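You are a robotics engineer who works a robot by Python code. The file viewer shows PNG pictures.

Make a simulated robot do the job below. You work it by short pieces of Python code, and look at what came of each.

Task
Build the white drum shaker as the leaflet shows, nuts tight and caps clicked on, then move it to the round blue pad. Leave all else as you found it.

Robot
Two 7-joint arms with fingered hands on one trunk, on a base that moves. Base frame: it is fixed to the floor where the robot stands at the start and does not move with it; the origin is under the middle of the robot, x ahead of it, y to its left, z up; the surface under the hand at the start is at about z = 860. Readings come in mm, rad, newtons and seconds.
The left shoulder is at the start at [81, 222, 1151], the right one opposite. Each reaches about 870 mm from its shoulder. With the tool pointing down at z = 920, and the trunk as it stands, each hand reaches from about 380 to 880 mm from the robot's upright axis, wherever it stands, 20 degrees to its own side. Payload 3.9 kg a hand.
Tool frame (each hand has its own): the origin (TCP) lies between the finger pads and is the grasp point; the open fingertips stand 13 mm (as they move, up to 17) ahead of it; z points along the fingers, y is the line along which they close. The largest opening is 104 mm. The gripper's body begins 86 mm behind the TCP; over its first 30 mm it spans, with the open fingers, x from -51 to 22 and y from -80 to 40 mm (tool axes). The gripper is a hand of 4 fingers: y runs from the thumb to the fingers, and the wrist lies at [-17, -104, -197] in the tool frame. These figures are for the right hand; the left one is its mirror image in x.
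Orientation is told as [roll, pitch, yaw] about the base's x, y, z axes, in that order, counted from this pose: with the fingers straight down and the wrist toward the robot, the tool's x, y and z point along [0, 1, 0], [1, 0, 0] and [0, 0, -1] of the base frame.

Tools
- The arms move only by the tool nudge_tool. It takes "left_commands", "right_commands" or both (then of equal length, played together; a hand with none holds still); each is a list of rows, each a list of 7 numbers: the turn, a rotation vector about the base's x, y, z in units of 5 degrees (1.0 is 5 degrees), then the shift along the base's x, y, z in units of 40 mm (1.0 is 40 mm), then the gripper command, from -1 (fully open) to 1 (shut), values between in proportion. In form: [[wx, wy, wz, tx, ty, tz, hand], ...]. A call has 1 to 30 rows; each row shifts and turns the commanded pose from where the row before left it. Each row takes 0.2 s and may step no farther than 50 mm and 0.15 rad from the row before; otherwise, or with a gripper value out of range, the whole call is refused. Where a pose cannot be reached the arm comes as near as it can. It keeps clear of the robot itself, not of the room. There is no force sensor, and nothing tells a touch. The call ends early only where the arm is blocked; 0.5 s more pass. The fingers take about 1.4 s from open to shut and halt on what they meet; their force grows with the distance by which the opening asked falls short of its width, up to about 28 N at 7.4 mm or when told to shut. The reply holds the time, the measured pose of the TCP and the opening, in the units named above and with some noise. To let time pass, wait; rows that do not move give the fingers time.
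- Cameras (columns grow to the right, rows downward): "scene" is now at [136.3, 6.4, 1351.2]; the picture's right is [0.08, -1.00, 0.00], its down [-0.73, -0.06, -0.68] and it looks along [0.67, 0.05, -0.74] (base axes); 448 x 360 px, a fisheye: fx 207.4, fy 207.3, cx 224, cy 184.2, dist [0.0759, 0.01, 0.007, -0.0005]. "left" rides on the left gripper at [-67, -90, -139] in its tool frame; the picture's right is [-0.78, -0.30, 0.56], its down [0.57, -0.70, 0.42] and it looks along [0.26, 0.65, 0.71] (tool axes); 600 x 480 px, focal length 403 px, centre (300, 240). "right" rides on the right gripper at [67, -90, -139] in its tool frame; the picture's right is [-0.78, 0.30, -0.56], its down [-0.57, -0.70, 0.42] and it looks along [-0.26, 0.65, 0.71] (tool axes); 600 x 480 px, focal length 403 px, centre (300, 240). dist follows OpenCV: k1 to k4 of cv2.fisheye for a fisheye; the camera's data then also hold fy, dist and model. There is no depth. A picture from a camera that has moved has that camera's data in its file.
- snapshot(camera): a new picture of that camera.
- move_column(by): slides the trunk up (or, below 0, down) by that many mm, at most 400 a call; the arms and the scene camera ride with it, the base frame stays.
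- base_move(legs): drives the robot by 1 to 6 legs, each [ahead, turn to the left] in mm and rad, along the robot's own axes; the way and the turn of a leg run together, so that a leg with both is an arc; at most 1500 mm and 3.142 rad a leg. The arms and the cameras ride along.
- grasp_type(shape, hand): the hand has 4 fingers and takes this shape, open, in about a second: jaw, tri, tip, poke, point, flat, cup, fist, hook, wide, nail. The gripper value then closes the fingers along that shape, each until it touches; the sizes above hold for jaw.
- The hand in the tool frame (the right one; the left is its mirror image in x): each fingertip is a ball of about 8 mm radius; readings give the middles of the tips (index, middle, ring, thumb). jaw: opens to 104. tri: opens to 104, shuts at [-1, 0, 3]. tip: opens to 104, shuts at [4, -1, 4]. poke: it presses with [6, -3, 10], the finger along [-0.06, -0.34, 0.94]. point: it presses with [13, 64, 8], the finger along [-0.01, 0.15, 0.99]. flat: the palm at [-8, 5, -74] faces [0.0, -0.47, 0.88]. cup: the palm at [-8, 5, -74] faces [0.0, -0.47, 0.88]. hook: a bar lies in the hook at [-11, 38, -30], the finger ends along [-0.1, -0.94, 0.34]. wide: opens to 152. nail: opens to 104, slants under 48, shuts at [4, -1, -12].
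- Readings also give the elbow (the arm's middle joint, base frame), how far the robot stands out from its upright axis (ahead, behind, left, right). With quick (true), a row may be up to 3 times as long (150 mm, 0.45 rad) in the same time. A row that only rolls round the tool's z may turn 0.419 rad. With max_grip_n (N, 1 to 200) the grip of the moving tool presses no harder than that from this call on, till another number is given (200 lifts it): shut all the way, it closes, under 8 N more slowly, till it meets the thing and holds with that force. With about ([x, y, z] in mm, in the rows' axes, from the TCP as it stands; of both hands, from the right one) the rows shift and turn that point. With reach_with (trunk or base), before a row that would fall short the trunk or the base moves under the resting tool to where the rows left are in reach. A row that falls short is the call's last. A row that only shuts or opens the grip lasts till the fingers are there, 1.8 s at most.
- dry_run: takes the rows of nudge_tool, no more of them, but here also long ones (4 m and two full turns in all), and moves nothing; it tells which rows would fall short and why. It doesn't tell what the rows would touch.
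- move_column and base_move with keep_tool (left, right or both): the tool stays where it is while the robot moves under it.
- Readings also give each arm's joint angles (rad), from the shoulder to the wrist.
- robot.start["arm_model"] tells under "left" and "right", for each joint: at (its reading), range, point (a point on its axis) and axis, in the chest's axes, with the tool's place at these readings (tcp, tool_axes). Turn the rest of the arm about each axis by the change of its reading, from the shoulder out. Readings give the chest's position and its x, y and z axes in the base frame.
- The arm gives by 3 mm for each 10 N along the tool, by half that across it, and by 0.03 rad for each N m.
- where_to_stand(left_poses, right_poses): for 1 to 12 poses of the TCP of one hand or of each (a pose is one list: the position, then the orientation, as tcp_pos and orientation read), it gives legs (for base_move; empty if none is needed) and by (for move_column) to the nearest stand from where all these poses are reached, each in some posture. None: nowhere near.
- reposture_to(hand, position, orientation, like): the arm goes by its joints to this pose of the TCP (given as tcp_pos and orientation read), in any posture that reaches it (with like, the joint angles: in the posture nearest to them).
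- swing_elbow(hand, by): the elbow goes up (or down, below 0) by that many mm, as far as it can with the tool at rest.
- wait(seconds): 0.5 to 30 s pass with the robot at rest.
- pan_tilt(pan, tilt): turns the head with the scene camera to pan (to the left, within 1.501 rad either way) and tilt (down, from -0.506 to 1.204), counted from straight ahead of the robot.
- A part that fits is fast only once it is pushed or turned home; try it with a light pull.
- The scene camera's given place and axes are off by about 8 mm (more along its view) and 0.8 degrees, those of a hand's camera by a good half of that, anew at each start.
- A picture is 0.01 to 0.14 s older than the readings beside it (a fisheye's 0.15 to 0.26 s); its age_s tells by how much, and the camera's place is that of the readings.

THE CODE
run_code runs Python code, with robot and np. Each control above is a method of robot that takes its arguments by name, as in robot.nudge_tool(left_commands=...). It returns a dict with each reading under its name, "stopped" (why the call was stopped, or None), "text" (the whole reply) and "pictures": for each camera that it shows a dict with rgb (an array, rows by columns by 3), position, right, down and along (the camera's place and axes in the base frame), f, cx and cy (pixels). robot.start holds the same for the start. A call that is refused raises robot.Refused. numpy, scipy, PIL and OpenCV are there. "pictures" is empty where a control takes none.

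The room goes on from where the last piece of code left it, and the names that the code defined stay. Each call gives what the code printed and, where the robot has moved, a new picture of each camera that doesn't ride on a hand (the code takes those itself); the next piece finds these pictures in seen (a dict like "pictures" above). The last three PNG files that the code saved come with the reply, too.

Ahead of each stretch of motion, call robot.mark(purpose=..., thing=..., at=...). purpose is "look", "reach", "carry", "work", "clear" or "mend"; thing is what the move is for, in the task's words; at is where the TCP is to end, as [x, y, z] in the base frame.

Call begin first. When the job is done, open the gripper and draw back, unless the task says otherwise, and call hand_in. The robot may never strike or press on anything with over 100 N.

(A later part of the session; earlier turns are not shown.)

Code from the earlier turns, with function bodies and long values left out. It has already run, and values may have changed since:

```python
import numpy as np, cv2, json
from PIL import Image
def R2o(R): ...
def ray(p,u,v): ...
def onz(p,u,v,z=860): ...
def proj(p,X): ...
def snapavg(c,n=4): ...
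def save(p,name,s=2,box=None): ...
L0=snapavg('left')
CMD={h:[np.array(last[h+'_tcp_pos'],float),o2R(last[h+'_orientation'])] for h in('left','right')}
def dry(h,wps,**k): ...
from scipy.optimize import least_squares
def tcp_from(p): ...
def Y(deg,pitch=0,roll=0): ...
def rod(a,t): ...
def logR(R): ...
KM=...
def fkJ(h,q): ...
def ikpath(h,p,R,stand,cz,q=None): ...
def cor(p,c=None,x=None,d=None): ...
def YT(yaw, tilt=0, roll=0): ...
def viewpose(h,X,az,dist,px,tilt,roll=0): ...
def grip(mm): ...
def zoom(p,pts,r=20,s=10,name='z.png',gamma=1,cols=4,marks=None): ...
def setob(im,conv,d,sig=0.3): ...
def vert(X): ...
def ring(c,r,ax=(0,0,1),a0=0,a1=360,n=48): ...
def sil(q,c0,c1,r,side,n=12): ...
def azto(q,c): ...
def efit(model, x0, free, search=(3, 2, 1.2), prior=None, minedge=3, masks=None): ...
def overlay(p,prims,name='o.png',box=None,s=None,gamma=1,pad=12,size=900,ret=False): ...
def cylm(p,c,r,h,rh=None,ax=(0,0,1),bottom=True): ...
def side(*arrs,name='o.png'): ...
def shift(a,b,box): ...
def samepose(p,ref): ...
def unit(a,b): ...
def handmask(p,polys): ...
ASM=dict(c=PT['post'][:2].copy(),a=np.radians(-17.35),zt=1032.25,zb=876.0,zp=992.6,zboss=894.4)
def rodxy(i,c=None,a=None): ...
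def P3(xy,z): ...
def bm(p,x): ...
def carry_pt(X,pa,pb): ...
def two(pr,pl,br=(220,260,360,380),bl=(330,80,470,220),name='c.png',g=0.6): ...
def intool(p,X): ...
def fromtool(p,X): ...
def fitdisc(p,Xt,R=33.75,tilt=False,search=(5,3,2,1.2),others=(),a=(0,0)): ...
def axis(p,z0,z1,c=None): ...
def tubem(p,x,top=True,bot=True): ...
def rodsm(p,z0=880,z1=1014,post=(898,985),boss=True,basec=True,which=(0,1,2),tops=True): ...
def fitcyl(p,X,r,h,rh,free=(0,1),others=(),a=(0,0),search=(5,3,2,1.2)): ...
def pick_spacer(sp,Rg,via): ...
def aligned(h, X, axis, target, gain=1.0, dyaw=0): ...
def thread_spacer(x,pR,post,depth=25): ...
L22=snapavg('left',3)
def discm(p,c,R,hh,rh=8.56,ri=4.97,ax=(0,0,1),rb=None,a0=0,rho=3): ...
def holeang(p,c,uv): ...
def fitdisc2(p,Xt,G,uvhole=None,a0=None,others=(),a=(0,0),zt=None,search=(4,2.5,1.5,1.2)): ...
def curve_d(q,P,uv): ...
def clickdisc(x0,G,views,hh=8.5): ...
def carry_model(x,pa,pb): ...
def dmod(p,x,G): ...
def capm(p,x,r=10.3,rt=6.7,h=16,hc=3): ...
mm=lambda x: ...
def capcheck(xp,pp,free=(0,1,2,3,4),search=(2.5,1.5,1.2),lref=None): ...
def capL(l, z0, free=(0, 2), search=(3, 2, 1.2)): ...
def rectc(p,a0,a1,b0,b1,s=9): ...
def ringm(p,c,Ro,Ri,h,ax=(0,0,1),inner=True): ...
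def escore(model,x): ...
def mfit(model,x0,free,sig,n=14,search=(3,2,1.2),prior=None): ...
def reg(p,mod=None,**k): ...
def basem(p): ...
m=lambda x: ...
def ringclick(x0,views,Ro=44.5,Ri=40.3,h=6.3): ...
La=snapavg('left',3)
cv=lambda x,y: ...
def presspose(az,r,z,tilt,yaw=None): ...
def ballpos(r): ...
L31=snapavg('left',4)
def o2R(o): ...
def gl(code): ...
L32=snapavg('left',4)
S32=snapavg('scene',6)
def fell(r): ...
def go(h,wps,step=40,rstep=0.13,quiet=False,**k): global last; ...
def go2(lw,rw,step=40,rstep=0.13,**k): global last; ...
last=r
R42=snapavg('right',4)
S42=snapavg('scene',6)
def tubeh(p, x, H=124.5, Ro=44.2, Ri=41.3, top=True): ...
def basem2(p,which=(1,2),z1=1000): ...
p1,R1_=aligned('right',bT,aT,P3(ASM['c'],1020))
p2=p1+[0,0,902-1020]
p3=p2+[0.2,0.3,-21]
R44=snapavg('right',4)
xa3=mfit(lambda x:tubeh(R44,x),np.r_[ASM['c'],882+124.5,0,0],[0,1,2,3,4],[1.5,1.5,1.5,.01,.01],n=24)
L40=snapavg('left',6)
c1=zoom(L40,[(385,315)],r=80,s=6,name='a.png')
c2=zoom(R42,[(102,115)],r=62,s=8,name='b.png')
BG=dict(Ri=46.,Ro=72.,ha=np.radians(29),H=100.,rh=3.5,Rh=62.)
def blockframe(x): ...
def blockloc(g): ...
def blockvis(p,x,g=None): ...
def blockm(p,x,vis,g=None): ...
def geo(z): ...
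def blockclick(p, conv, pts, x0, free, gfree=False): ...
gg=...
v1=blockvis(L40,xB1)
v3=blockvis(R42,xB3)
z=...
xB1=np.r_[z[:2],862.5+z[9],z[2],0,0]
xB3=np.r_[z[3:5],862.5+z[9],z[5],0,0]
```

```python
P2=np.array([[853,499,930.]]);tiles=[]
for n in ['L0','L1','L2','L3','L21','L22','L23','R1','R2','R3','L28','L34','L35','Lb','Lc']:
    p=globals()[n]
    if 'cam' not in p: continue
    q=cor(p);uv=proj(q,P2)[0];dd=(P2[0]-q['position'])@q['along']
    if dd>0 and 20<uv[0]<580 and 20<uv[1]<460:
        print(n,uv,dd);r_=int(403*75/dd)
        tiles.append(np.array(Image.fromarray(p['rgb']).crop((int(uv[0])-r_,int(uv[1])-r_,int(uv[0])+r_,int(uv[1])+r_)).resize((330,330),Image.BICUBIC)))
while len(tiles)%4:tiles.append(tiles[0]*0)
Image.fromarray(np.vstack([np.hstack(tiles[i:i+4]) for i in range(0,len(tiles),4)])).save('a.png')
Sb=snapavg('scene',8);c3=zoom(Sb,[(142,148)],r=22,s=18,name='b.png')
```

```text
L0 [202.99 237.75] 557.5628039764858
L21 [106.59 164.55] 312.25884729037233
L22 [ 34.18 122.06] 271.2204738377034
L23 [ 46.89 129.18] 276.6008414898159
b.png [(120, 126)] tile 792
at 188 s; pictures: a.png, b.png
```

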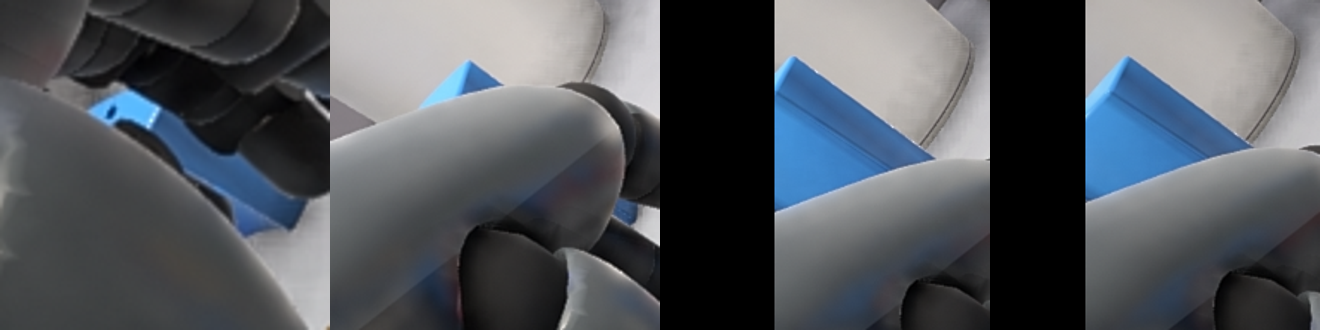

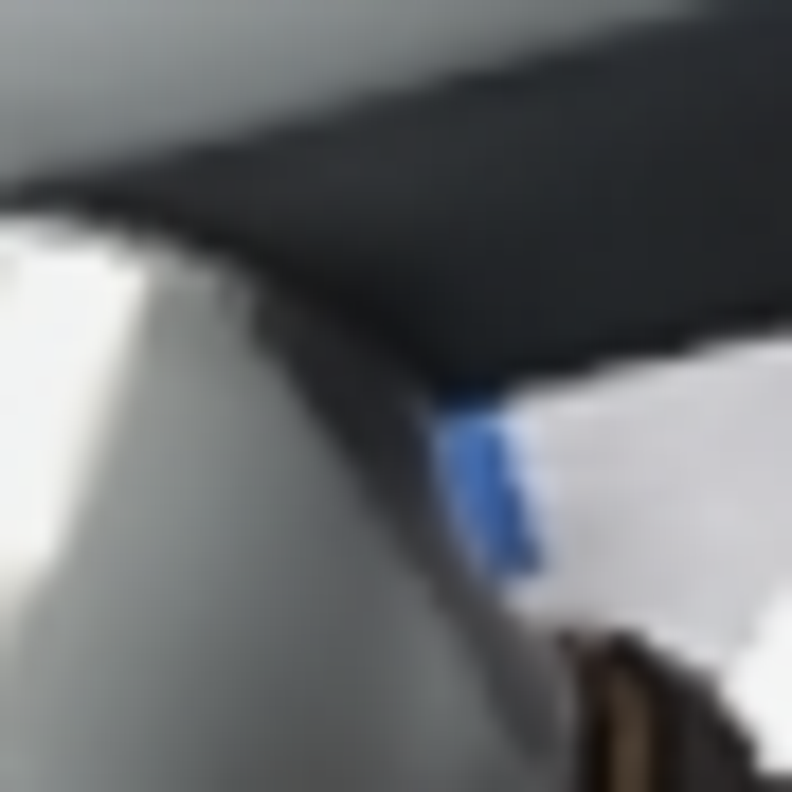

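```python
c3=zoom(S32,[(142,148)],r=20,s=20,name='a.png');c4=zoom(L0,[(205,238)],r=50,s=9,name='b.png')
c5=zoom(L22,[(55,110)],r=70,s=6,name='c.png')
```

```text
a.png [(122, 128)] tile 800
b.png [(155, 188)] tile 900
c.png [(-15, 40)] tile 840
at 188 s; pictures: a.png, b.png, c.png
```

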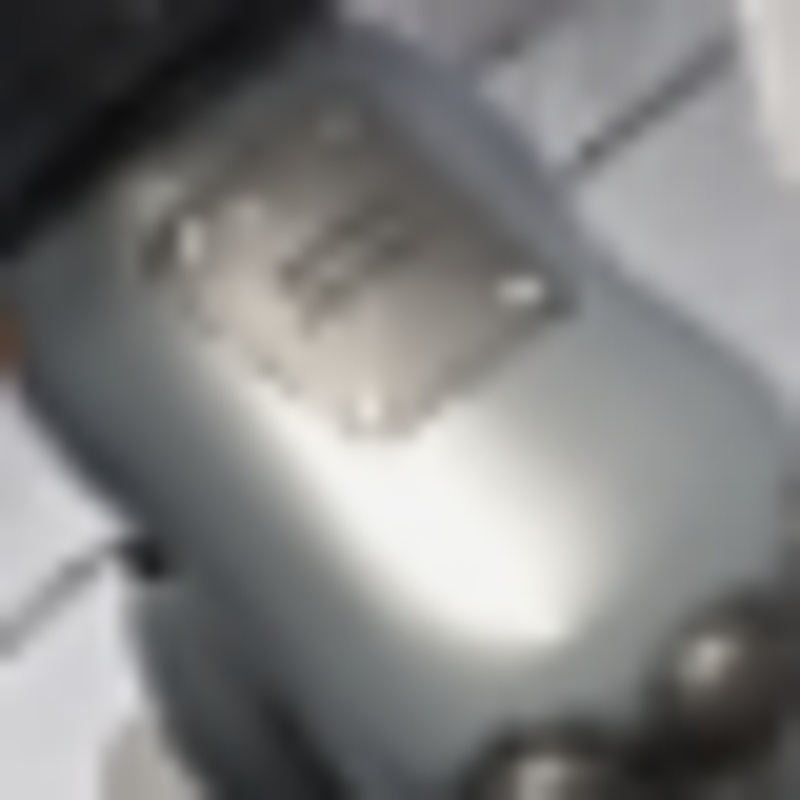

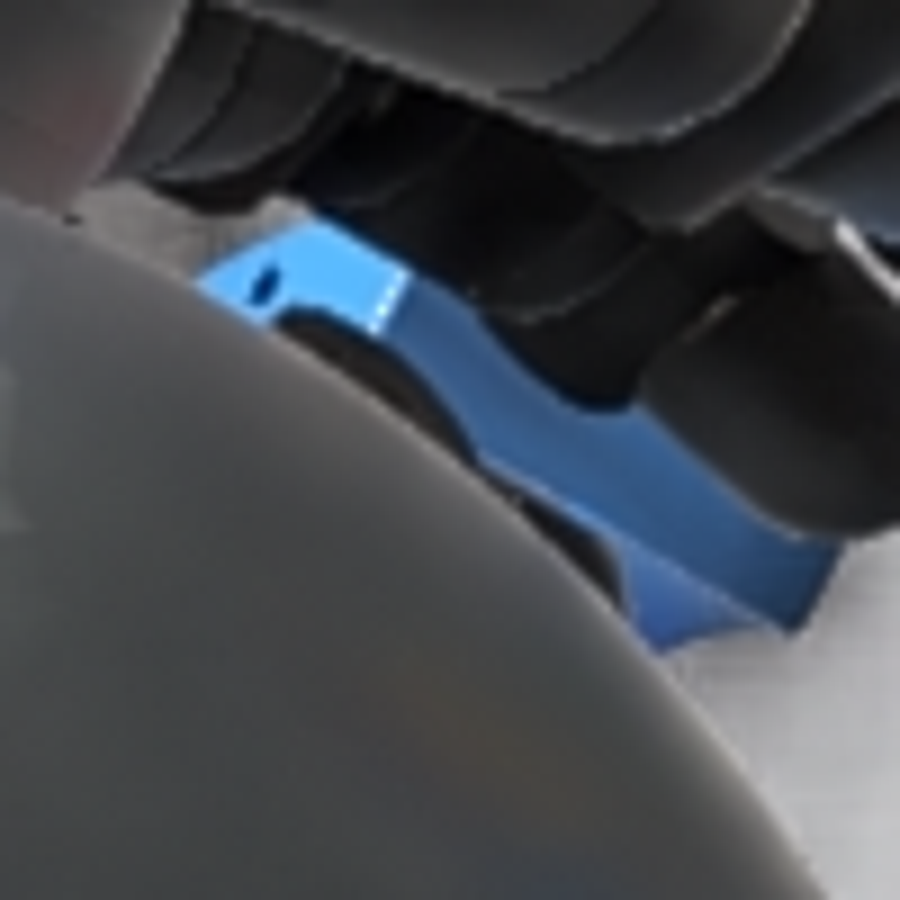

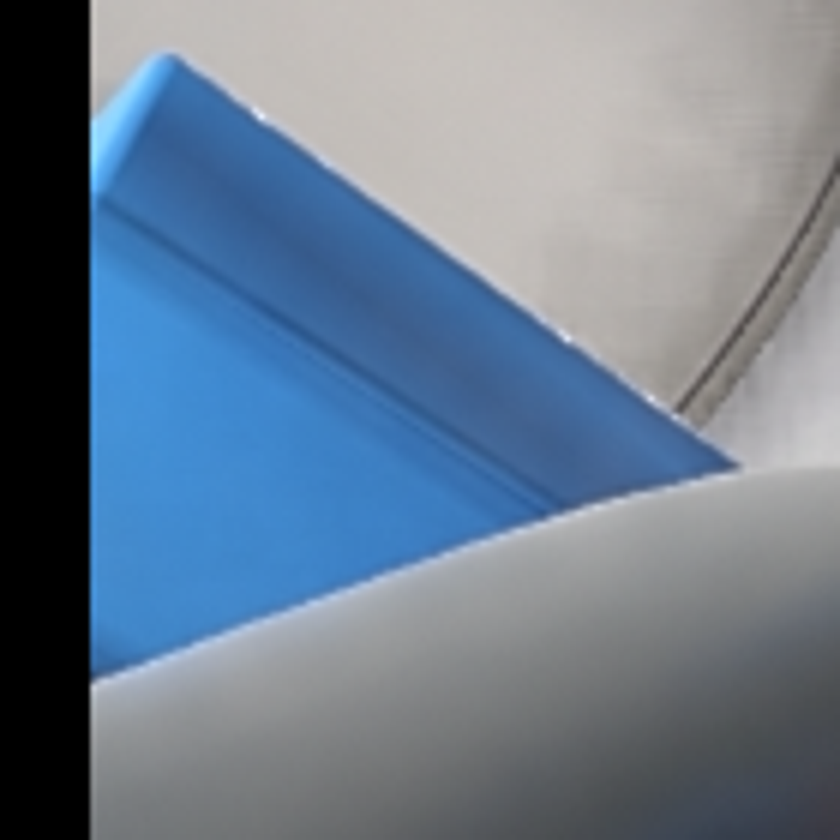

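```python
xB2,_=blockclick(L0,c4,{'h':(264,286),('i',-1,1):(376,333),('o',-1,1):(409,270),('i',-1,0):(792,636)},[860,505,961,np.radians(0),0,0],[0,1,3])
xB2b,_=blockclick(L22,c5,{('i',-1,1):(98,197),('o',-1,1):(170,52)},xB2,[0,1,3])
v2=blockvis(L0,xB2)
overlay(L0,blockm(L0,xB2,v2),'a.png');overlay(L22,blockm(L22,xB2,blockvis(L22,xB2)),'b.png',box=(0,30,160,200));overlay(S42,blockm(S42,xB2,blockvis(S42,xB2)),'c.png')
```

```text
rms 2.89 [868.26 499.75 961.  ] [-22.79   0.     0.  ] []
rms 0.34 [860.9  500.63 961.  ] [-20.44   0.     0.  ] []
a.png (155, 199, 262, 277) 8
b.png (0, 30, 160, 200) 5
c.png (120, 122, 161, 170) 18
at 188 s; pictures: a.png, b.png, c.png
```

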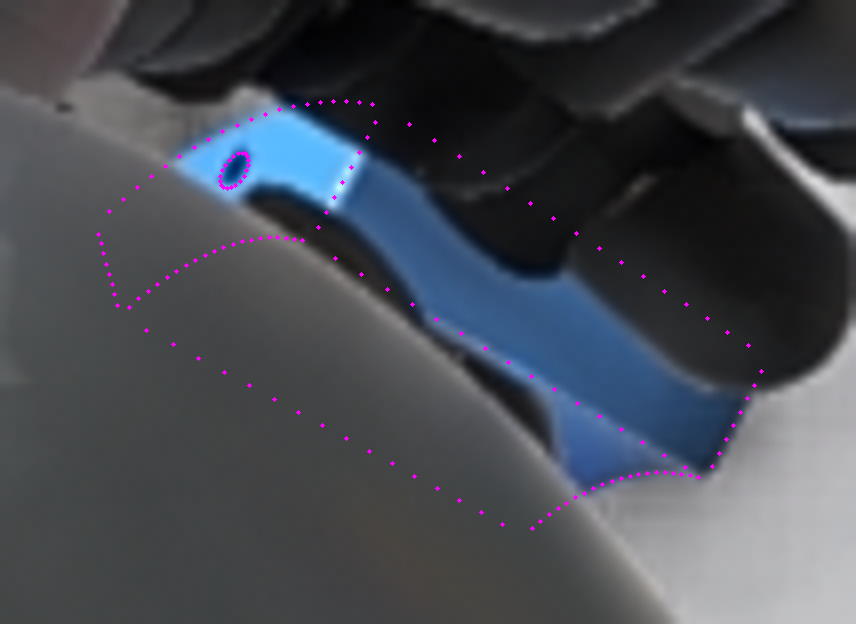

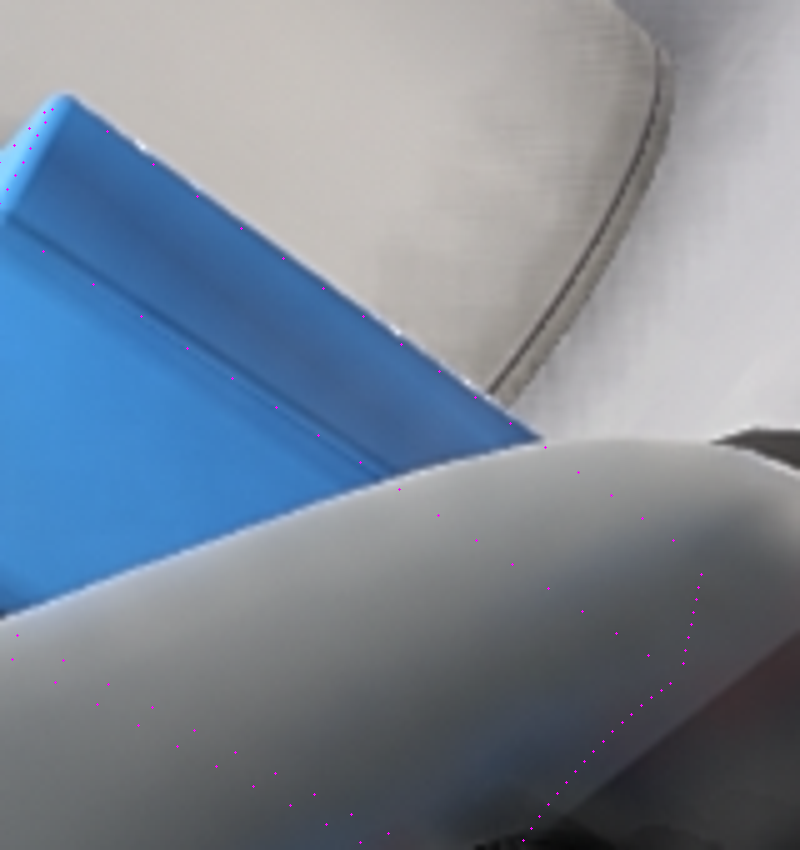

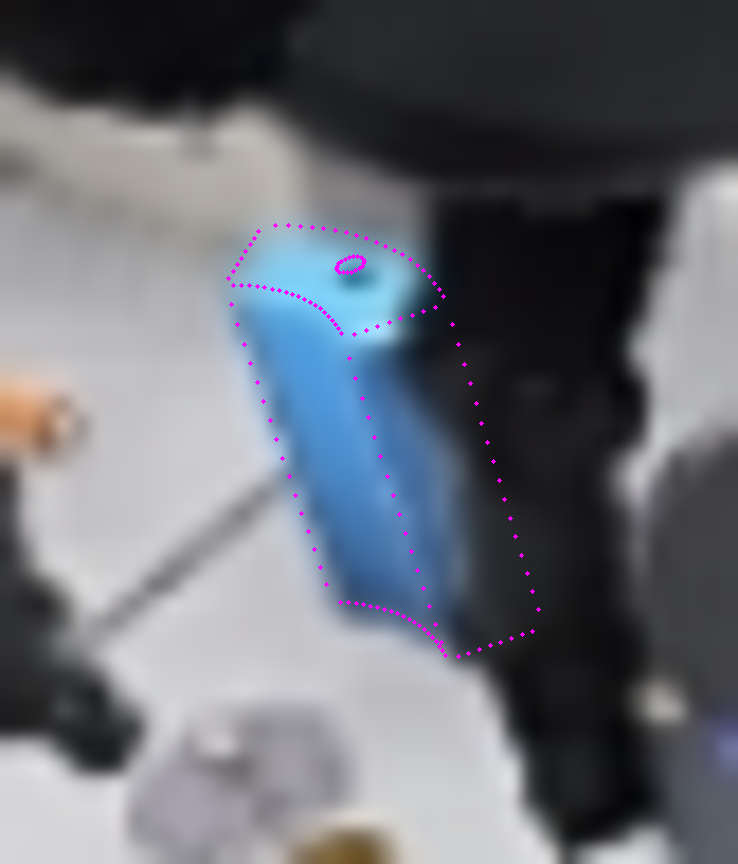

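```python
xB2=np.r_[862,500,961,np.radians(-21),0,0]
pr,Rr_=CMD['right'];upR=(pr+[0,0,60],Rr_)
A_,B_,C_=[rodxy(i) for i in range(3)]
def d1(h,w): print('   ',dry(h,w).split('\n')[0][:330])
print('right #3 yaw90');d1('right',[upR,((700,120,1060),Y(20)),((829,138,1030),Y(90.6)),((829,138,950),Y(90.6)),((829,138,1125),Y(90.6)),(P3(C_,1125),Y(42.6)),(P3(C_,1015),Y(42.6))])
print('right #3 yaw-89');d1('right',[upR,((829,138,1030),Y(-89.4)),((829,138,950),Y(-89.4))])
print('left #2');d1('left',[((859,501,1030),Y(-21)),((859,501,950),Y(-21)),((859,501,1125),Y(-21))])
print('left #1->B->#2');d1('left',[((603,420,950),Y(-17.3)),((603,420,1125),Y(-17.3)),(P3(B_,1125),Y(-77.4)),(P3(B_,1015),Y(-77.4))])
```

```text
right #3 yaw90
    right hand would fall short: row 7, 8, 9, 10, 11, 12, 13, 14 (row 7: joint 7 at its end (1 is at the shoulder); short by 19.0 mm and 0.175 rad; another posture of the arm reaches the last pose; with reach_with the robot looks for a place from which the rows are in reach)
right #3 yaw-89
    right hand would fall short: row 2, 3, 4 (row 2: the arm would meet the robot's body; short by 17.0 mm and 0.035 rad; no clear posture reaches the last pose from here; it does with the base 200.0 mm ahead and 0.0 to the left; with reach_with the robot looks for a place from which the rows are in reach)
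left #2
    left hand would fall short: row 2, 3, 4, 5 (row 2: the arm is stretched; short by 44.0 mm and 0.017 rad; no clear posture reaches the last pose from here; it does with the base 200.0 mm ahead and 0.0 to the left; with reach_with the robot looks for a place from which the rows are in reach)
left #1->B->#2
    left hand would fall short: row 5, 6, 7 (row 5: the arm would meet the other arm; short by 5.0 mm and 0.035 rad; the last pose is in reach with the trunk moved by 100.0 mm; with reach_with the robot looks for a place from which the rows are in reach)
at 188 s; pictures: scene
```

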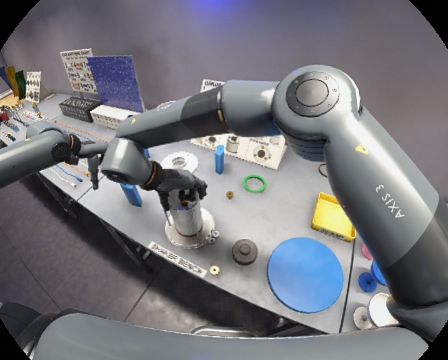

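```python
def gam(p,box,s,g=0.45):
    a=np.array(Image.fromarray(p['rgb']).crop(box).resize(((box[2]-box[0])*s,(box[3]-box[1])*s),Image.BICUBIC));return (255*(a/255.)**g).astype(np.uint8)
Image.fromarray(gam(L31,(400,0,600,320),3)).save('a.png');Image.fromarray(gam(L32,(400,0,600,320),3)).save('b.png');Image.fromarray(gam(La,(400,0,600,320),3)).save('c.png')
print(L31['position'],L32['position'],La['position'])
```

```text
[ 508.7  375.2 1120.7] [ 506.8  375.  1187.1] [ 504.1  296.3 1079.1]
at 188 s; pictures: a.png, b.png, c.png
```

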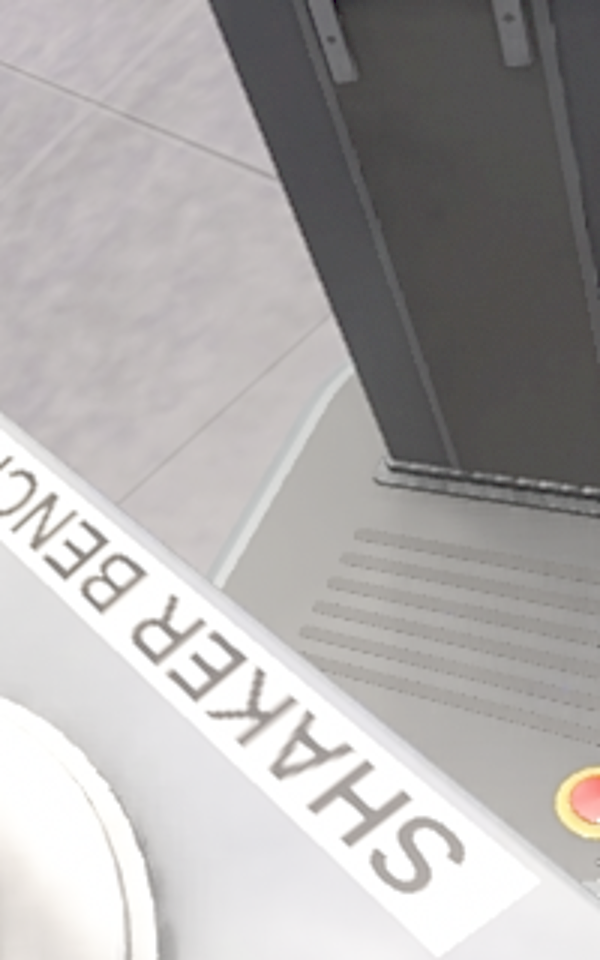

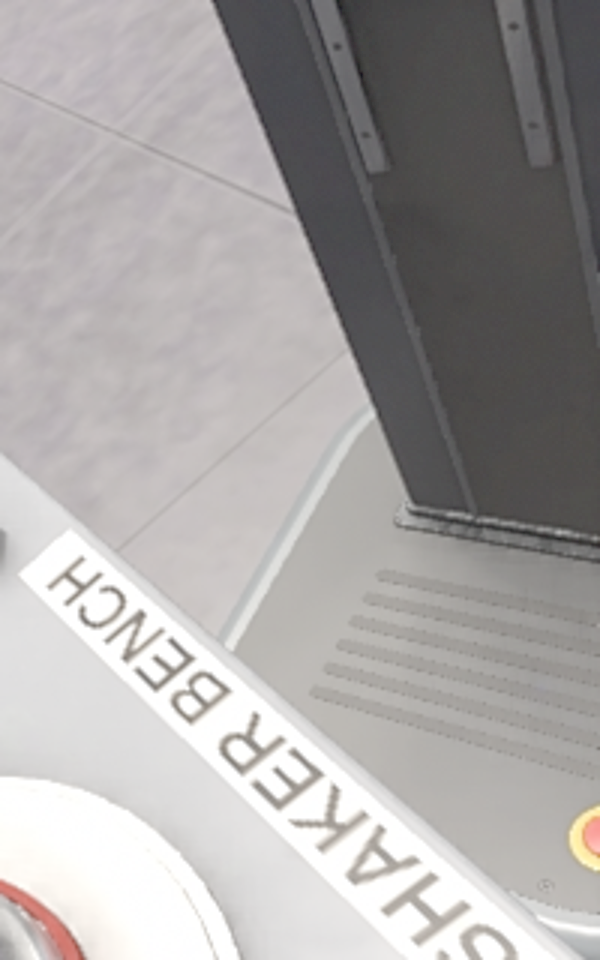

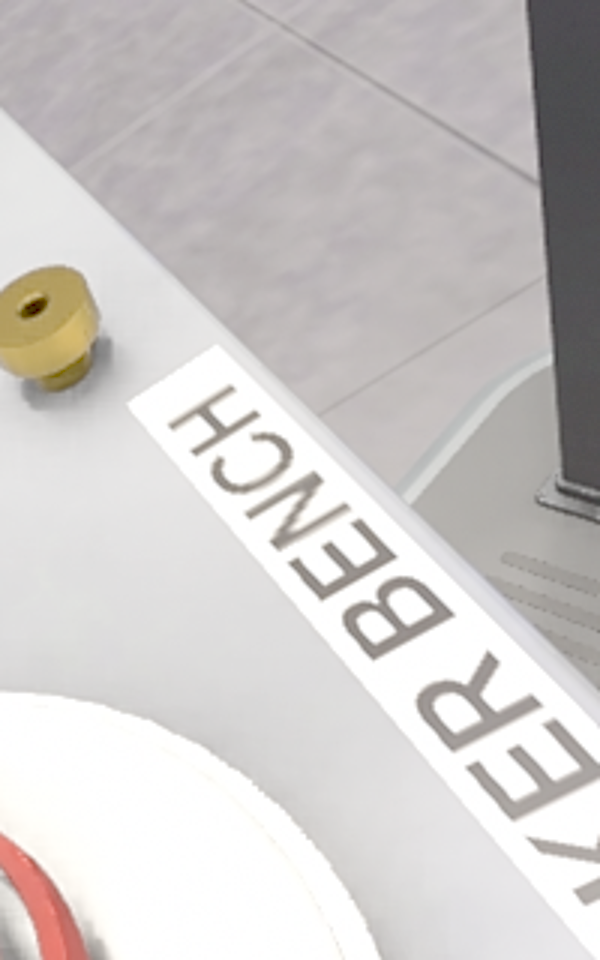

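```python
cc=lambda x,y:(400+x/3,y/3)
def tri3(obs):
    A=np.zeros((3,3));b=np.zeros(3)
    for p,uv in obs:
        q=cor(p);d=ray(q,*uv);d=d/np.linalg.norm(d);M=np.eye(3)-np.outer(d,d);A+=M;b+=M@np.array(q['position'])
    return np.linalg.solve(A,b)
def inrobot(P,st=(94.5,3.2,0.099)): return rod([0,0,1],st[2]).T@(np.array(P)-[st[0],st[1],0])
Pc=tri3([(L31,cc(390,461)),(L32,cc(411,504)),(La,cc(562,478))]);print(Pc,inrobot(Pc))
zd=Pc[2]-10
for p,xy in [(L32,(222,645)),(L32,(300,490)),(L32,(368,405)),(L32,(540,925)),(L32,(598,935)),(L32,(315,692))]:
    print(xy,inrobot(onz(cor(p),*cc(*xy),zd)))
save(Sb,'a.png',5,(130,290,330,360))
```

```text
[  45.02 -105.59  268.79] [ -59.99 -103.36  268.79]
(222, 645) [  92.5  -189.98  258.79]
(300, 490) [ -62.32 -199.52  258.79]
(368, 405) [-152.29 -184.41  258.79]
(540, 925) [220.22 105.61 258.79]
(598, 935) [212.7  135.67 258.79]
(315, 692) [ 109.42 -100.89  258.79]
at 188 s; pictures: a.png
```

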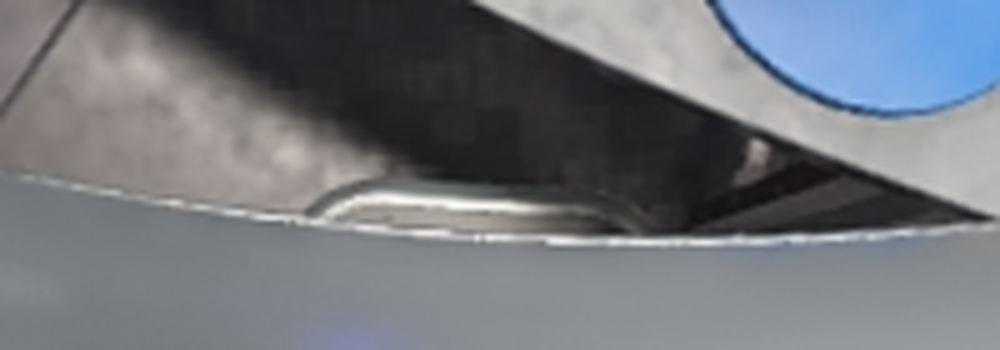

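```python
def po(p,R): return [float(v) for v in p]+[float(v) for v in R2o(R)]
cA=ASM['c']
LP=[po((603,420,950),Y(-17.3)),po(P3(B_,1125),Y(-77.4)),po(P3(B_,1015),Y(-77.4)),po((859,501,950),Y(-21)),po(P3(A_,1125),Y(-17.4)),po(P3(A_,1015),Y(-17.4)),po((793,521,875),Y(0)),po((755,478,878),Y(0)),po((829,317,880),Y(-20))]
RPs=[po((829,138,950),Y(90.6)),po(P3(C_,1125),Y(42.6)),po(P3(C_,1015),Y(42.6)),po((772,4,872),Y(10)),po((489,8,890),Y(10)),po((407,84,878),Y(30))]
print(robot.where_to_stand(left_poses=LP,right_poses=RPs)['text'])
one=[po((975,395,990),YT(13,15)),po((466,180,1170),YT(10,15)),po((466,180,1000),YT(10,15))]
print(robot.where_to_stand(left_poses=LP+one,right_poses=RPs)['text'])
def rim(c,az,z): return po(P3(np.array(c)+77*np.array([np.cos(np.radians(az)),np.sin(np.radians(az))]),z),Y(az+180))
for h0,hf in((10,90),(20,90),(10,70),(20,70)):
    print(h0,hf,robot.where_to_stand(left_poses=[rim((1050,413),h0+180-hf,990)],right_poses=[rim((1050,413),h0+180+hf,990)])['text'])
    print(h0,hf,robot.where_to_stand(left_poses=[rim(cA,h0+180-hf,z) for z in(1000,1170)],right_poses=[rim(cA,h0+180+hf,z) for z in(1000,1170)])['text'])
```

```text
legs: None
by: None
legs: None
by: None
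10 90 legs: [[0.0, 0.675], [480.2, 0.0], [0.0, -0.675]]
by: 0.0
10 90 legs: [[0.0, -0.785], [-106.1, 0.0], [0.0, 0.785]]
by: 0.0
20 90 legs: [[0.0, 0.675], [480.2, 0.0], [0.0, -0.675]]
by: 0.0
20 90 legs: [[150.0, 0.0]]
by: 0.0
10 70 legs: [[0.0, 0.675], [480.2, 0.0], [0.0, -0.675]]
by: 0.0
10 70 legs: []
by: 200.0
20 70 legs: [[0.0, 0.541], [437.3, 0.0], [0.0, -0.803]]
by: 0.0
20 70 legs: [[0.0, -0.262]]
by: 100.0
at 188 s; pictures: scene
```

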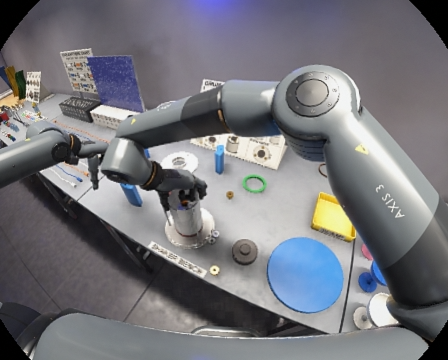

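```python
for h in KM: print(h,KM[h]['rng'].round(2).tolist())
import time
SEED={'left':[np.array(v) for v in([0.572,0.958,-0.543,1.957,1.765,-1.487,-1.033],[-0.724,1.888,0.583,2.063,1.716,-0.654,0.115],[-1.15,1.693,1.114,2.51,1.833,-0.668,-0.169])]+[KM['left']['at']],
      'right':[np.array(last['right_joint angles']),np.array([1.511,0.803,-1.655,0.801,-1.815,1.007,-2.04]),KM['right']['at']]}
print(KM['left']['at'],KM['right']['at'],last['right_joint angles'],last['right_elbow'])
t0=time.time();print(ikpath('left',(859,501,950),Y(-21),(194,14,.099),1225,SEED['left'][1]),time.time()-t0)
```

```text
left [[-1.15, 2.97], [-0.4, 2.57], [-2.57, 2.57], [0.03, 2.51], [-2.86, 2.86], [-2.01, 2.01], [-3.0, 3.0]]
right [[-1.15, 2.97], [-0.4, 2.57], [-2.57, 2.57], [0.03, 2.51], [-2.86, 2.86], [-2.01, 2.01], [-3.0, 3.0]]
[ 0.58  1.3  -0.04  2.14  1.23 -1.65  0.72] [ 0.93  1.19 -0.39  2.   -1.99  1.65 -2.34] [2.014, 0.042, -1.794, 1.121, -1.433, 1.635, -0.81] [436.7, -47.0, 1330.2]
(array([-1.09,  2.51,  0.62,  1.43,  2.8 , -0.35, -0.76]), np.float64(97.58176604918397)) 0.20782685279846191
at 188 s; pictures: none, as the robot has not moved
```

```python
def ikn(h,p,R,q0,stand,cz,it=30,m0=0.05):
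    # IK that also keeps off the joint ends in the null space
    Rz=rod([0,0,1],stand[2]);pc=Rz.T@(np.array(p,float)-[stand[0],stand[1],cz]);Rt=Rz.T@R
    lo=KM[h]['rng'][:,0]+m0;hi=KM[h]['rng'][:,1]-m0;lo=lo.copy();lo[3]=0.35;q=np.clip(q0,lo,hi)
    for k in range(it):
        t,Q,J,P=fkJ(h,q);e=np.r_[pc-t,300*logR(Rt@Q.T)];n=np.linalg.norm(e)
        if n<0.5 and k>2:break
        e=e*min(1,120/max(n,1e-6));free=np.ones(7)
        g=np.clip(0.5-(q-lo),0,1)**2-np.clip(0.5-(hi-q),0,1)**2
        for _ in range(3):
            Jf=J*free;Ji=Jf.T@np.linalg.inv(Jf@Jf.T+100*np.eye(6));dq=Ji@e+(0.5 if k<it-6 else 0)*free*(g-Ji@(Jf@g));bad=((q<=lo)&(dq<0))|((q>=hi)&(dq>0))
            if not bad.any():break
            free[bad]=0
        q=np.clip(q+dq,lo,hi)
    return q,n,P
def yawspan(h,p,y0,q0,stand,cz=1225,st=8):
    q,n,P=ikn(h,p,Y(y0),q0,stand,cz,it=60)
    if n>2:return None
    out=[]
    for s in(-1,1):
        y=y0;qq=q
        while abs(y-y0)<300:
            q2,n,P=ikn(h,p,Y(y+s*st),qq,stand,cz)
            if n>2:break
            y+=s*st;qq=q2
        out.append((y,qq.round(1).tolist()))
    return out
flip=lambda q:np.r_[q[:4],(q[4]+2*np.pi)%(2*np.pi)-np.pi,-q[5],(q[6]+2*np.pi)%(2*np.pi)-np.pi]
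for st in[(94.5,3.2,.099),(174,11,.099)]:
    print(st)
    for nm,p in[('#3',(829,138,950)),('C hi',P3(C_,1125)),('B hi',P3(B_,1125)),('A hi',P3(A_,1125))]:
        for h,y0,q0 in[('right',20,KM['right']['at']),('right',20,flip(KM['right']['at'])),('left',-20,KM['left']['at'])]:
            print(' ',nm,h,yawspan(h,p,y0,q0,st))
```

```text
(94.5, 3.2, 0.099)
  #3 right [(-12, [1.4, -0.0, -0.6, 0.4, -2.8, 1.2, -2.2]), (28, [1.5, 0.3, -1.5, 0.5, -1.6, 0.8, -3.0])]
  #3 right [(-20, [1.5, -0.1, -1.4, 0.5, 0.9, -1.2, 1.4]), (60, [1.4, 0.1, -1.0, 0.5, 1.4, -0.9, -0.4])]
  #3 left [(-60, [1.3, 0.4, -0.8, 0.7, 1.5, -1.1, -0.8]), (68, [1.6, -0.0, -1.9, 0.4, 1.5, -1.4, 1.9])]
  C hi right [(-284, [2.6, 0.8, -2.4, 2.1, 0.1, 0.3, 2.2]), (68, [1.3, 0.7, -0.8, 1.9, -1.8, 1.3, -2.8])]
  C hi right [(-92, [2.6, 0.1, -2.0, 1.4, 2.7, -1.7, 2.9]), (260, [2.2, 0.2, -1.6, 1.4, 2.3, -1.9, -2.9])]
  C hi left None
  B hi right [(-76, [2.3, -0.3, -2.2, 0.5, -0.7, 2.0, -0.9]), (68, [1.4, 0.4, -0.9, 1.5, -1.9, 1.3, -2.9])]
  B hi right [(-84, [2.4, -0.4, -2.0, 0.6, 2.6, -2.0, 2.7]), (180, [1.9, -0.1, -1.1, 0.5, 2.3, -2.0, -1.8])]
  B hi left None
  A hi right [(-92, [2.2, -0.1, -2.4, 0.5, -0.6, 2.0, -0.8]), (60, [1.3, 0.6, -0.8, 1.5, -1.9, 1.3, -3.0])]
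  A hi right [(-100, [2.3, -0.3, -2.3, 0.6, 2.8, -2.0, 2.7]), (172, [1.8, 0.1, -1.1, 0.7, 2.2, -2.0, -1.8])]
  A hi left [(-220, [2.1, 0.7, -1.8, 1.5, 2.3, -1.9, -2.9]), (140, [2.5, 0.4, -2.5, 1.4, 2.8, -1.7, 3.0])]
(174, 11, 0.099)
  #3 right [(-52, [1.5, -0.1, -1.1, 0.4, -2.5, 1.6, -1.4]), (36, [1.1, 0.4, -0.9, 1.1, -2.2, 1.0, -2.9])]
  #3 right [(-60, [1.5, -0.2, -1.3, 0.5, 0.9, -1.7, 2.1]), (100, [1.3, 0.2, -0.9, 0.7, 1.7, -1.3, -1.0])]
  #3 left [(-108, [1.3, 0.3, -0.8, 0.5, 1.7, -1.6, -1.6]), (108, [1.5, 0.0, -1.6, 0.4, 1.5, -1.8, 2.5])]
  C hi right [(-284, [2.8, 0.8, -2.4, 2.3, 0.2, 0.2, 2.2]), (84, [1.3, 0.7, -0.9, 2.0, -1.6, 1.3, -2.9])]
  C hi right [(-84, [2.8, 0.2, -1.9, 1.7, 2.8, -1.6, 3.0]), (284, [2.1, 0.3, -1.4, 1.8, 2.2, -2.0, -3.0])]
  C hi left None
  B hi right [(-108, [2.6, -0.3, -2.5, 0.8, 0.1, 2.0, -0.4]), (76, [1.4, 0.4, -0.9, 1.7, -1.8, 1.3, -2.8])]
  B hi right [(-92, [2.6, -0.3, -1.9, 0.9, 2.8, -1.9, 3.0]), (220, [2.3, -0.1, -1.6, 0.8, 2.8, -2.0, -2.4])]
  B hi left None
  A hi right [(-284, [2.5, 0.7, -2.3, 2.0, 0.1, 0.3, 2.2]), (68, [1.3, 0.6, -0.8, 1.8, -1.8, 1.3, -2.9])]
  A hi right [(-100, [2.5, -0.0, -2.1, 1.2, 2.8, -1.8, 3.0]), (252, [2.2, 0.1, -1.7, 1.2, 2.4, -2.0, -3.0])]
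  A hi left None
at 188 s; pictures: none, as the robot has not moved
```

```python
st0=(94.5,3.2,.099);qf=np.array([1.3,0.3,-0.9,1.0,1.6,-1.3,-1.0])
XB=P3(B_,1035)
for az,dist,px,tilt in[(-60,280,(200,170),10),(-75,280,(200,170),10),(-75,300,(220,150),0),(-85,300,(220,130),0),(-70,300,(200,130),15),(-85,300,(170,170),15)]:
    p,R,yw,el=viewpose('right',XB,az,dist,px,tilt)
    q,n,P=ikn('right',p,R,qf,st0,1225,it=80)
    print(az,dist,px,tilt,p.round(),'yaw %.0f el %.0f'%(yw,el),q.round(2),'err %.1f'%n,'elbow',(rod([0,0,1],.099)@P[3]+[94.5,3.2,1225]).round())
for st in[(174,11,.099),(194,13,.099)]:
    print(st)
    q=qf
    for p,y in[((829,138,1030),90.6),((829,138,950),90.6),((829,138,1060),90.6),((650,140,1125),65),(P3(C_,1125),42.6),(P3(C_,1015),42.6)]:
        q,n,P=ikn('right',p,Y(y),q,st,1225,it=80);print('  R',np.round(p),y,q.round(2),'%.1f'%n,'wrist',P[5].round(),'elbow',P[3].round())
    q=SEED['left'][1]
    for p,R in[((700,460,1030),Y(-18)),((859,501,1030),Y(-21)),((859,501,950),Y(-21)),((700,350,1125),Y(-18)),(P3(A_,1125),Y(-17.4)),(P3(A_,1015),Y(-17.4)),((800,300,1060),YT(0,10)),((975,397,985),YT(12,15))]:
        q,n,P=ikn('left',p,R,q,st,1225,it=80);print('  L',np.round(p),q.round(2),'%.1f'%n,'wrist',P[5].round(),'elbow',P[3].round())
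```

```text
-60 280 (200, 170) 10 [ 644.  187. 1088.] yaw 118 el 38 [ 1.32  0.33 -0.74  1.19  1.81 -1.45 -0.92] err 0.0 elbow [ 490. -180. 1188.]
-75 280 (200, 170) 10 [ 624.  160. 1088.] yaw 103 el 38 [ 1.17  0.53 -0.76  1.61  1.68 -1.26 -0.54] err 0.0 elbow [ 482. -250. 1162.]
-75 300 (220, 150) 0 [ 626.  144. 1108.] yaw 103 el 44 [ 1.29  0.53 -0.8   1.58  1.67 -1.4  -0.49] err 0.0 elbow [ 491. -239. 1195.]
-85 300 (220, 130) 0 [ 610.  119. 1100.] yaw 91 el 42 [ 1.2   0.67 -0.82  1.82  1.57 -1.31 -0.21] err 0.0 elbow [ 480. -285. 1185.]
-70 300 (200, 130) 15 [ 650.  136. 1070.] yaw 105 el 29 [ 1.1   0.54 -0.71  1.52  1.77 -1.27 -0.73] err 0.0 elbow [ 476. -261. 1147.]
-85 300 (170, 170) 15 [ 616.  126. 1099.] yaw 89 el 35 [ 1.03  0.72 -0.73  1.9   1.56 -1.09 -0.26] err 0.2 elbow [ 460. -313. 1148.]
(174, 11, 0.099)
  R [ 829  138 1030] 90.6 [ 1.32  0.37 -0.86  1.04  1.59 -1.27 -0.69] 0.0 wrist [672. -44.   1.] elbow [ 376. -232.  -35.]
  R [829 138 950] 90.6 [ 1.23  0.31 -0.91  0.96  1.56 -1.17 -0.78] 0.0 wrist [672. -44. -79.] elbow [ 368. -224.  -68.]
  R [ 829  138 1060] 90.6 [ 1.37  0.38 -0.84  1.04  1.6  -1.31 -0.67] 0.0 wrist [672. -44.  31.] elbow [ 378. -232.  -21.]
  R [ 650  140 1125] 65 [ 1.27  0.75 -0.92  2.09  1.27 -1.28  0.52] 0.0 wrist [448. -17.  97.] elbow [ 353. -338.  -15.]
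  R [ 497.  148. 1125.] 42.6 [ 1.16  0.42 -0.94  2.46  0.86 -1.88  1.26] 0.3 wrist [262.  28.  97.] elbow [ 361. -258.  -81.]
  R [ 497.  148. 1015.] 42.6 [ 0.67  0.29 -1.14  2.4   0.28 -1.84  0.95] 0.0 wrist [262.  28. -14.] elbow [ 271. -258. -214.]
  L [ 700  460 1030] [-0.84  2.22  0.58  1.78  2.2  -0.5  -0.23] 0.1 wrist [479. 452.   2.] elbow [155. 459. 140.]
  L [ 859  501 1030] [-1.1   2.52  0.76  1.31  2.58 -0.5  -0.55] 79.7 wrist [556. 458.  18.] elbow [231. 409. 139.]
  L [859 501 950] [-1.1   2.52  0.65  1.46  2.54 -0.31 -0.51] 110.1 wrist [532. 448. -37.] elbow [230. 411. 137.]
  L [ 700  350 1125] [-0.3   2.5   0.28  1.98  2.38 -0.49 -0.  ] 0.2 wrist [468. 343.  97.] elbow [144. 395. 221.]
  L [ 602.  171. 1125.] [-1.1   2.18  1.38  2.46  1.42 -0.93  1.02] 7.0 wrist [360. 173.  99.] elbow [158. 460. 135.]
  L [ 602.  171. 1015.] [-1.1   2.32  0.93  2.46  0.86 -0.69  1.37] 8.1 wrist [361. 173. -15.] elbow [192. 443. 133.]
  L [ 800  300 1060] [-1.06  2.52  0.81  1.86  0.97 -0.46  1.42] 0.1 wrist [517. 256.  10.] elbow [229. 406. 146.]
  L [975 397 985] [-1.1   2.52  0.62  1.61  0.5  -0.27  1.96] 157.5 wrist [539. 342. -13.] elbow [230. 412. 136.]
(194, 13, 0.099)
  R [ 829  138 1030] 90.6 [ 1.27  0.44 -0.87  1.2   1.57 -1.26 -0.61] 0.0 wrist [652. -44.   1.] elbow [ 372. -254.  -44.]
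  R [829 138 950] 90.6 [ 1.18  0.38 -0.93  1.14  1.53 -1.16 -0.69] 0.0 wrist [652. -44. -79.] elbow [ 364. -248.  -78.]
  R [ 829  138 1060] 90.6 [ 1.32  0.45 -0.85  1.2   1.59 -1.3  -0.58] 0.0 wrist [652. -44.  31.] elbow [ 375. -253.  -31.]
  R [ 650  140 1125] 65 [ 1.26  0.76 -0.92  2.16  1.25 -1.3   0.57] 0.0 wrist [428. -17.  97.] elbow [ 351. -342.  -17.]
  R [ 497.  148. 1125.] 42.6 [ 1.14  0.34 -0.95  2.46  0.83 -1.96  1.28] 8.4 wrist [247.  36.  98.] elbow [ 360. -237.  -92.]
  R [ 497.  148. 1015.] 42.6 [ 0.72  0.32 -1.21  2.45  0.29 -1.85  1.05] 0.1 wrist [242.  28. -14.] elbow [ 282. -262. -203.]
  L [ 700  460 1030] [-0.76  2.11  0.53  1.88  2.04 -0.53 -0.13] 0.0 wrist [459. 452.   2.] elbow [130. 474. 127.]
  L [ 859  501 1030] [-1.1   2.52  0.75  1.31  2.62 -0.53 -0.58] 63.4 wrist [554. 462.  15.] elbow [231. 409. 139.]
  L [859 501 950] [-1.1   2.52  0.64  1.46  2.61 -0.33 -0.57] 94.4 wrist [529. 452. -41.] elbow [230. 411. 137.]
  L [ 700  350 1125] [-0.18  2.49  0.17  2.07  2.38 -0.47  0.01] 0.3 wrist [448. 343.  97.] elbow [126. 397. 226.]
  L [ 602.  171. 1125.] [-0.13  2.52  0.53  2.46  1.91 -0.57  0.9 ] 29.4 wrist [365. 168. 110.] elbow [116. 382. 239.]
  L [ 602.  171. 1015.] [-1.1   2.34  0.93  2.46  0.89 -0.69  1.37] 25.8 wrist [361. 170. -17.] elbow [195. 440. 134.]
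  L [ 800  300 1060] [-1.03  2.46  0.8   1.95  0.92 -0.49  1.45] 0.2 wrist [497. 256.  11.] elbow [215. 417. 147.]
  L [975 397 985] [-1.1   2.52  0.61  1.63  0.48 -0.28  1.97] 140.5 wrist [536. 340. -18.] elbow [230. 412. 136.]
at 188 s; pictures: none, as the robot has not moved
```

```python
def blockgrip(x,h,fin,depth=11):
    # TCP pose for a pinch across the block's thickness; fin: fingers on the hollow side
    o,M=blockframe(x);u=M[:,0];yaw=np.degrees(x[3])+(180 if fin else 0);R=Y(yaw)
    rf=np.sqrt((BG['Ri']-7)**2-10**2) if fin else np.sqrt((BG['Ro']+7)**2-10**2);rt=BG['Ro']+7 if fin else BG['Ri']-7
    mid=o+u*((rf+rt)/2-62)+[0,0,-depth]
    return mid-R@np.array([0.3 if h=='left' else -0.3,-0.7,3.5]),R
g1,Rg1=blockgrip(xB1,'left',True);print(g1,R2o(Rg1))
robot.mark(purpose='clear',thing='steel tube',at=[float(v) for v in p3+[0,0,110]])
r=go('right',[(p3+[0,0,2],R1_,grip(100))],max_grip_n=24);print(r['right_fingertips'])
r=robot.wait(seconds=0.5) if r['right_opening']<90 else r;print(r['right_opening'])
R45=snapavg('right',3);save(R45,'a.png',1.6)
```

```text
[604.19 419.53 953.28] [ 0.   0.  -0.3]
right pos [545.8 193.2 992.5] ori [-0.019, -0.006, -0.873] open 82.7 err [ 1.05  0.77 -0.11] rerr 0.006
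[[9.9, 49.2, 4.2], [-10.8, 51.1, 4.4], [-30.7, -4.3, -63.7], [-0.4, -52.1, 2.9]]
101.4
at 189 s; pictures: scene, a.png
```

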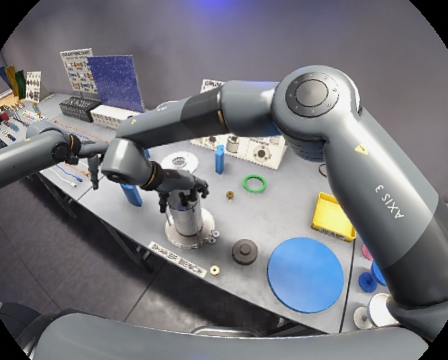

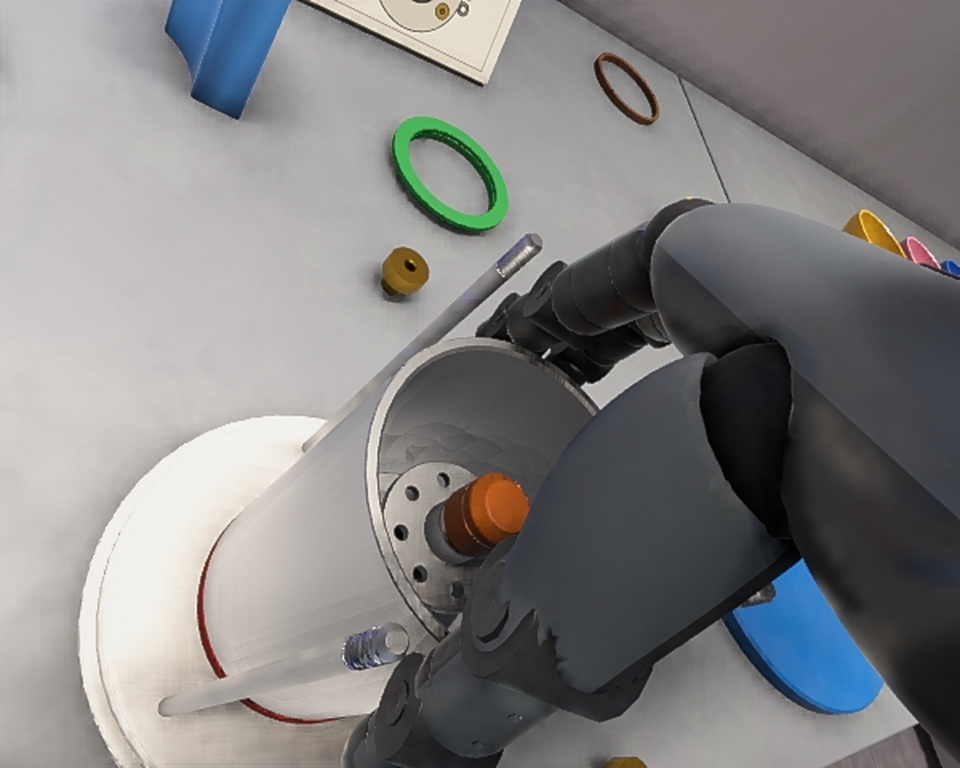

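```python
robot.mark(purpose='reach',thing='blue block',at=[float(v) for v in g1])
g1c=g1-[0.5,1.2,0.5]
r=go2([(g1c+[0,0,36],Rg1,grip(56),15),(g1c,Rg1,grip(56),12)],[(CMD['right'][0]+[0,0,60],R1_,None,20),((570,150,1125),Y(-42),None,25)],max_grip_n=10)
print(r['left_fingertips'])
L46=snapavg('left',4)
vv=blockvis(L46,xB1);overlay(L46,blockm(L46,xB1,vv),'a.png',box=(200,220,500,480),s=3)
```

```text
left pos [602.9 419.8 952.2] ori [-0.004, 0.001, -0.31] open 56.0 err [-0.79  1.47 -0.58] rerr 0.009
right pos [ 570.6  149.5 1127. ] ori [0.002, -0.001, -0.732] open 100.7 err [ 0.6 -0.5  2. ] rerr 0.002
[[-10.0, 35.6, 4.5], [10.4, 35.7, 3.5], [29.7, -7.2, -52.8], [0.2, -36.0, 2.8]]
a.png (200, 220, 500, 480) 3
at 191 s; pictures: scene, a.png
```

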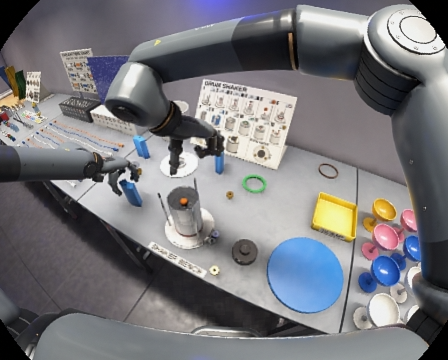

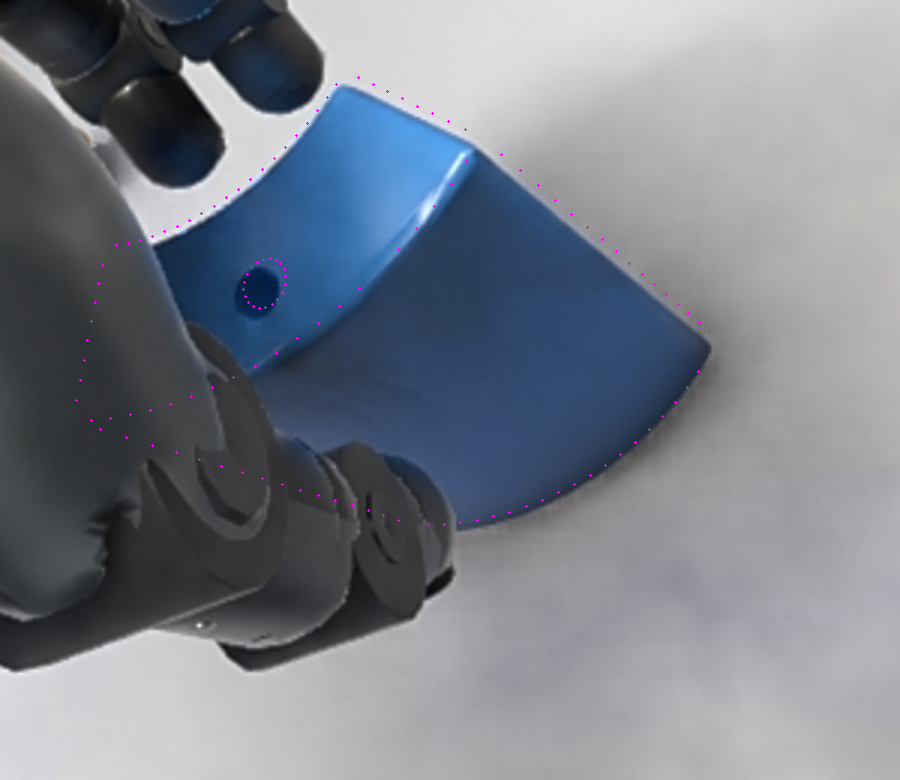

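```python
def bluemask(p,d=5):
    a=p['rgb'].astype(float);b=(a[...,2]-a[...,0]>28)&(a[...,2]>55)
    n,lab,st,_=cv2.connectedComponentsWithStats(b.astype(np.uint8));return lab,st
def handm(p,poly):
    mk=np.zeros((480,600),np.uint8)
    for pl_ in poly:cv2.fillPoly(mk,[np.array(pl_,np.int32)],1)
    p['mask']=mk>0
def fitblock(p,x0,free=(0,1,2,3,4,5),n=12,sig=(1.2,1.2,1.2,.02,.01,.01),extra=None):
    ps=p if isinstance(p,list) else [p];vs=[blockvis(q,x0) for q in ps];free=list(free)
    x=mfit(lambda x:sum([blockm(q,x,v) for q,v in zip(ps,vs)],[]),x0,free,[sig[i] for i in free],n=n)
    o,M=blockframe(x);print('top hole',o,'u %.2f'%np.degrees(x[3]),'tilt',np.degrees(x[4:]),'bottom hole',o-BG['H']*M[:,2]);return x
def blocktool(p,x):
    t,R=tcp_from(p);o,M=blockframe(x);return R.T@(o-t),R.T@M
handm(L46,[[(0,0),(312,220),(312,250),(275,285),(254,300),(268,326),(297,362),(340,368),(356,400),(345,480),(0,480)]])
x46=fitblock(L46,xB1,free=(0,1,2,3));print(blocktool(L46,x46))
overlay(L46,blockm(L46,x46,vv),'a.png',box=(200,220,500,480),s=3)
```

```text
   1878 [599.9  422.66 960.61   2.84]
   1877 [599.9  422.67 960.6    2.84]
   1877 [599.9  422.67 960.61   2.84]
top hole [599.9  422.66 960.61] u 162.94 tilt [0. 0.] bottom hole [599.9  422.66 862.33]
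(array([-0.07, -5.69, -7.49]), array([[-0.01, -1.  , -0.  ],
       [-1.  ,  0.01, -0.  ],
       [ 0.  ,  0.  , -1.  ]]))
a.png (200, 220, 500, 480) 3
at 191 s; pictures: a.png
```

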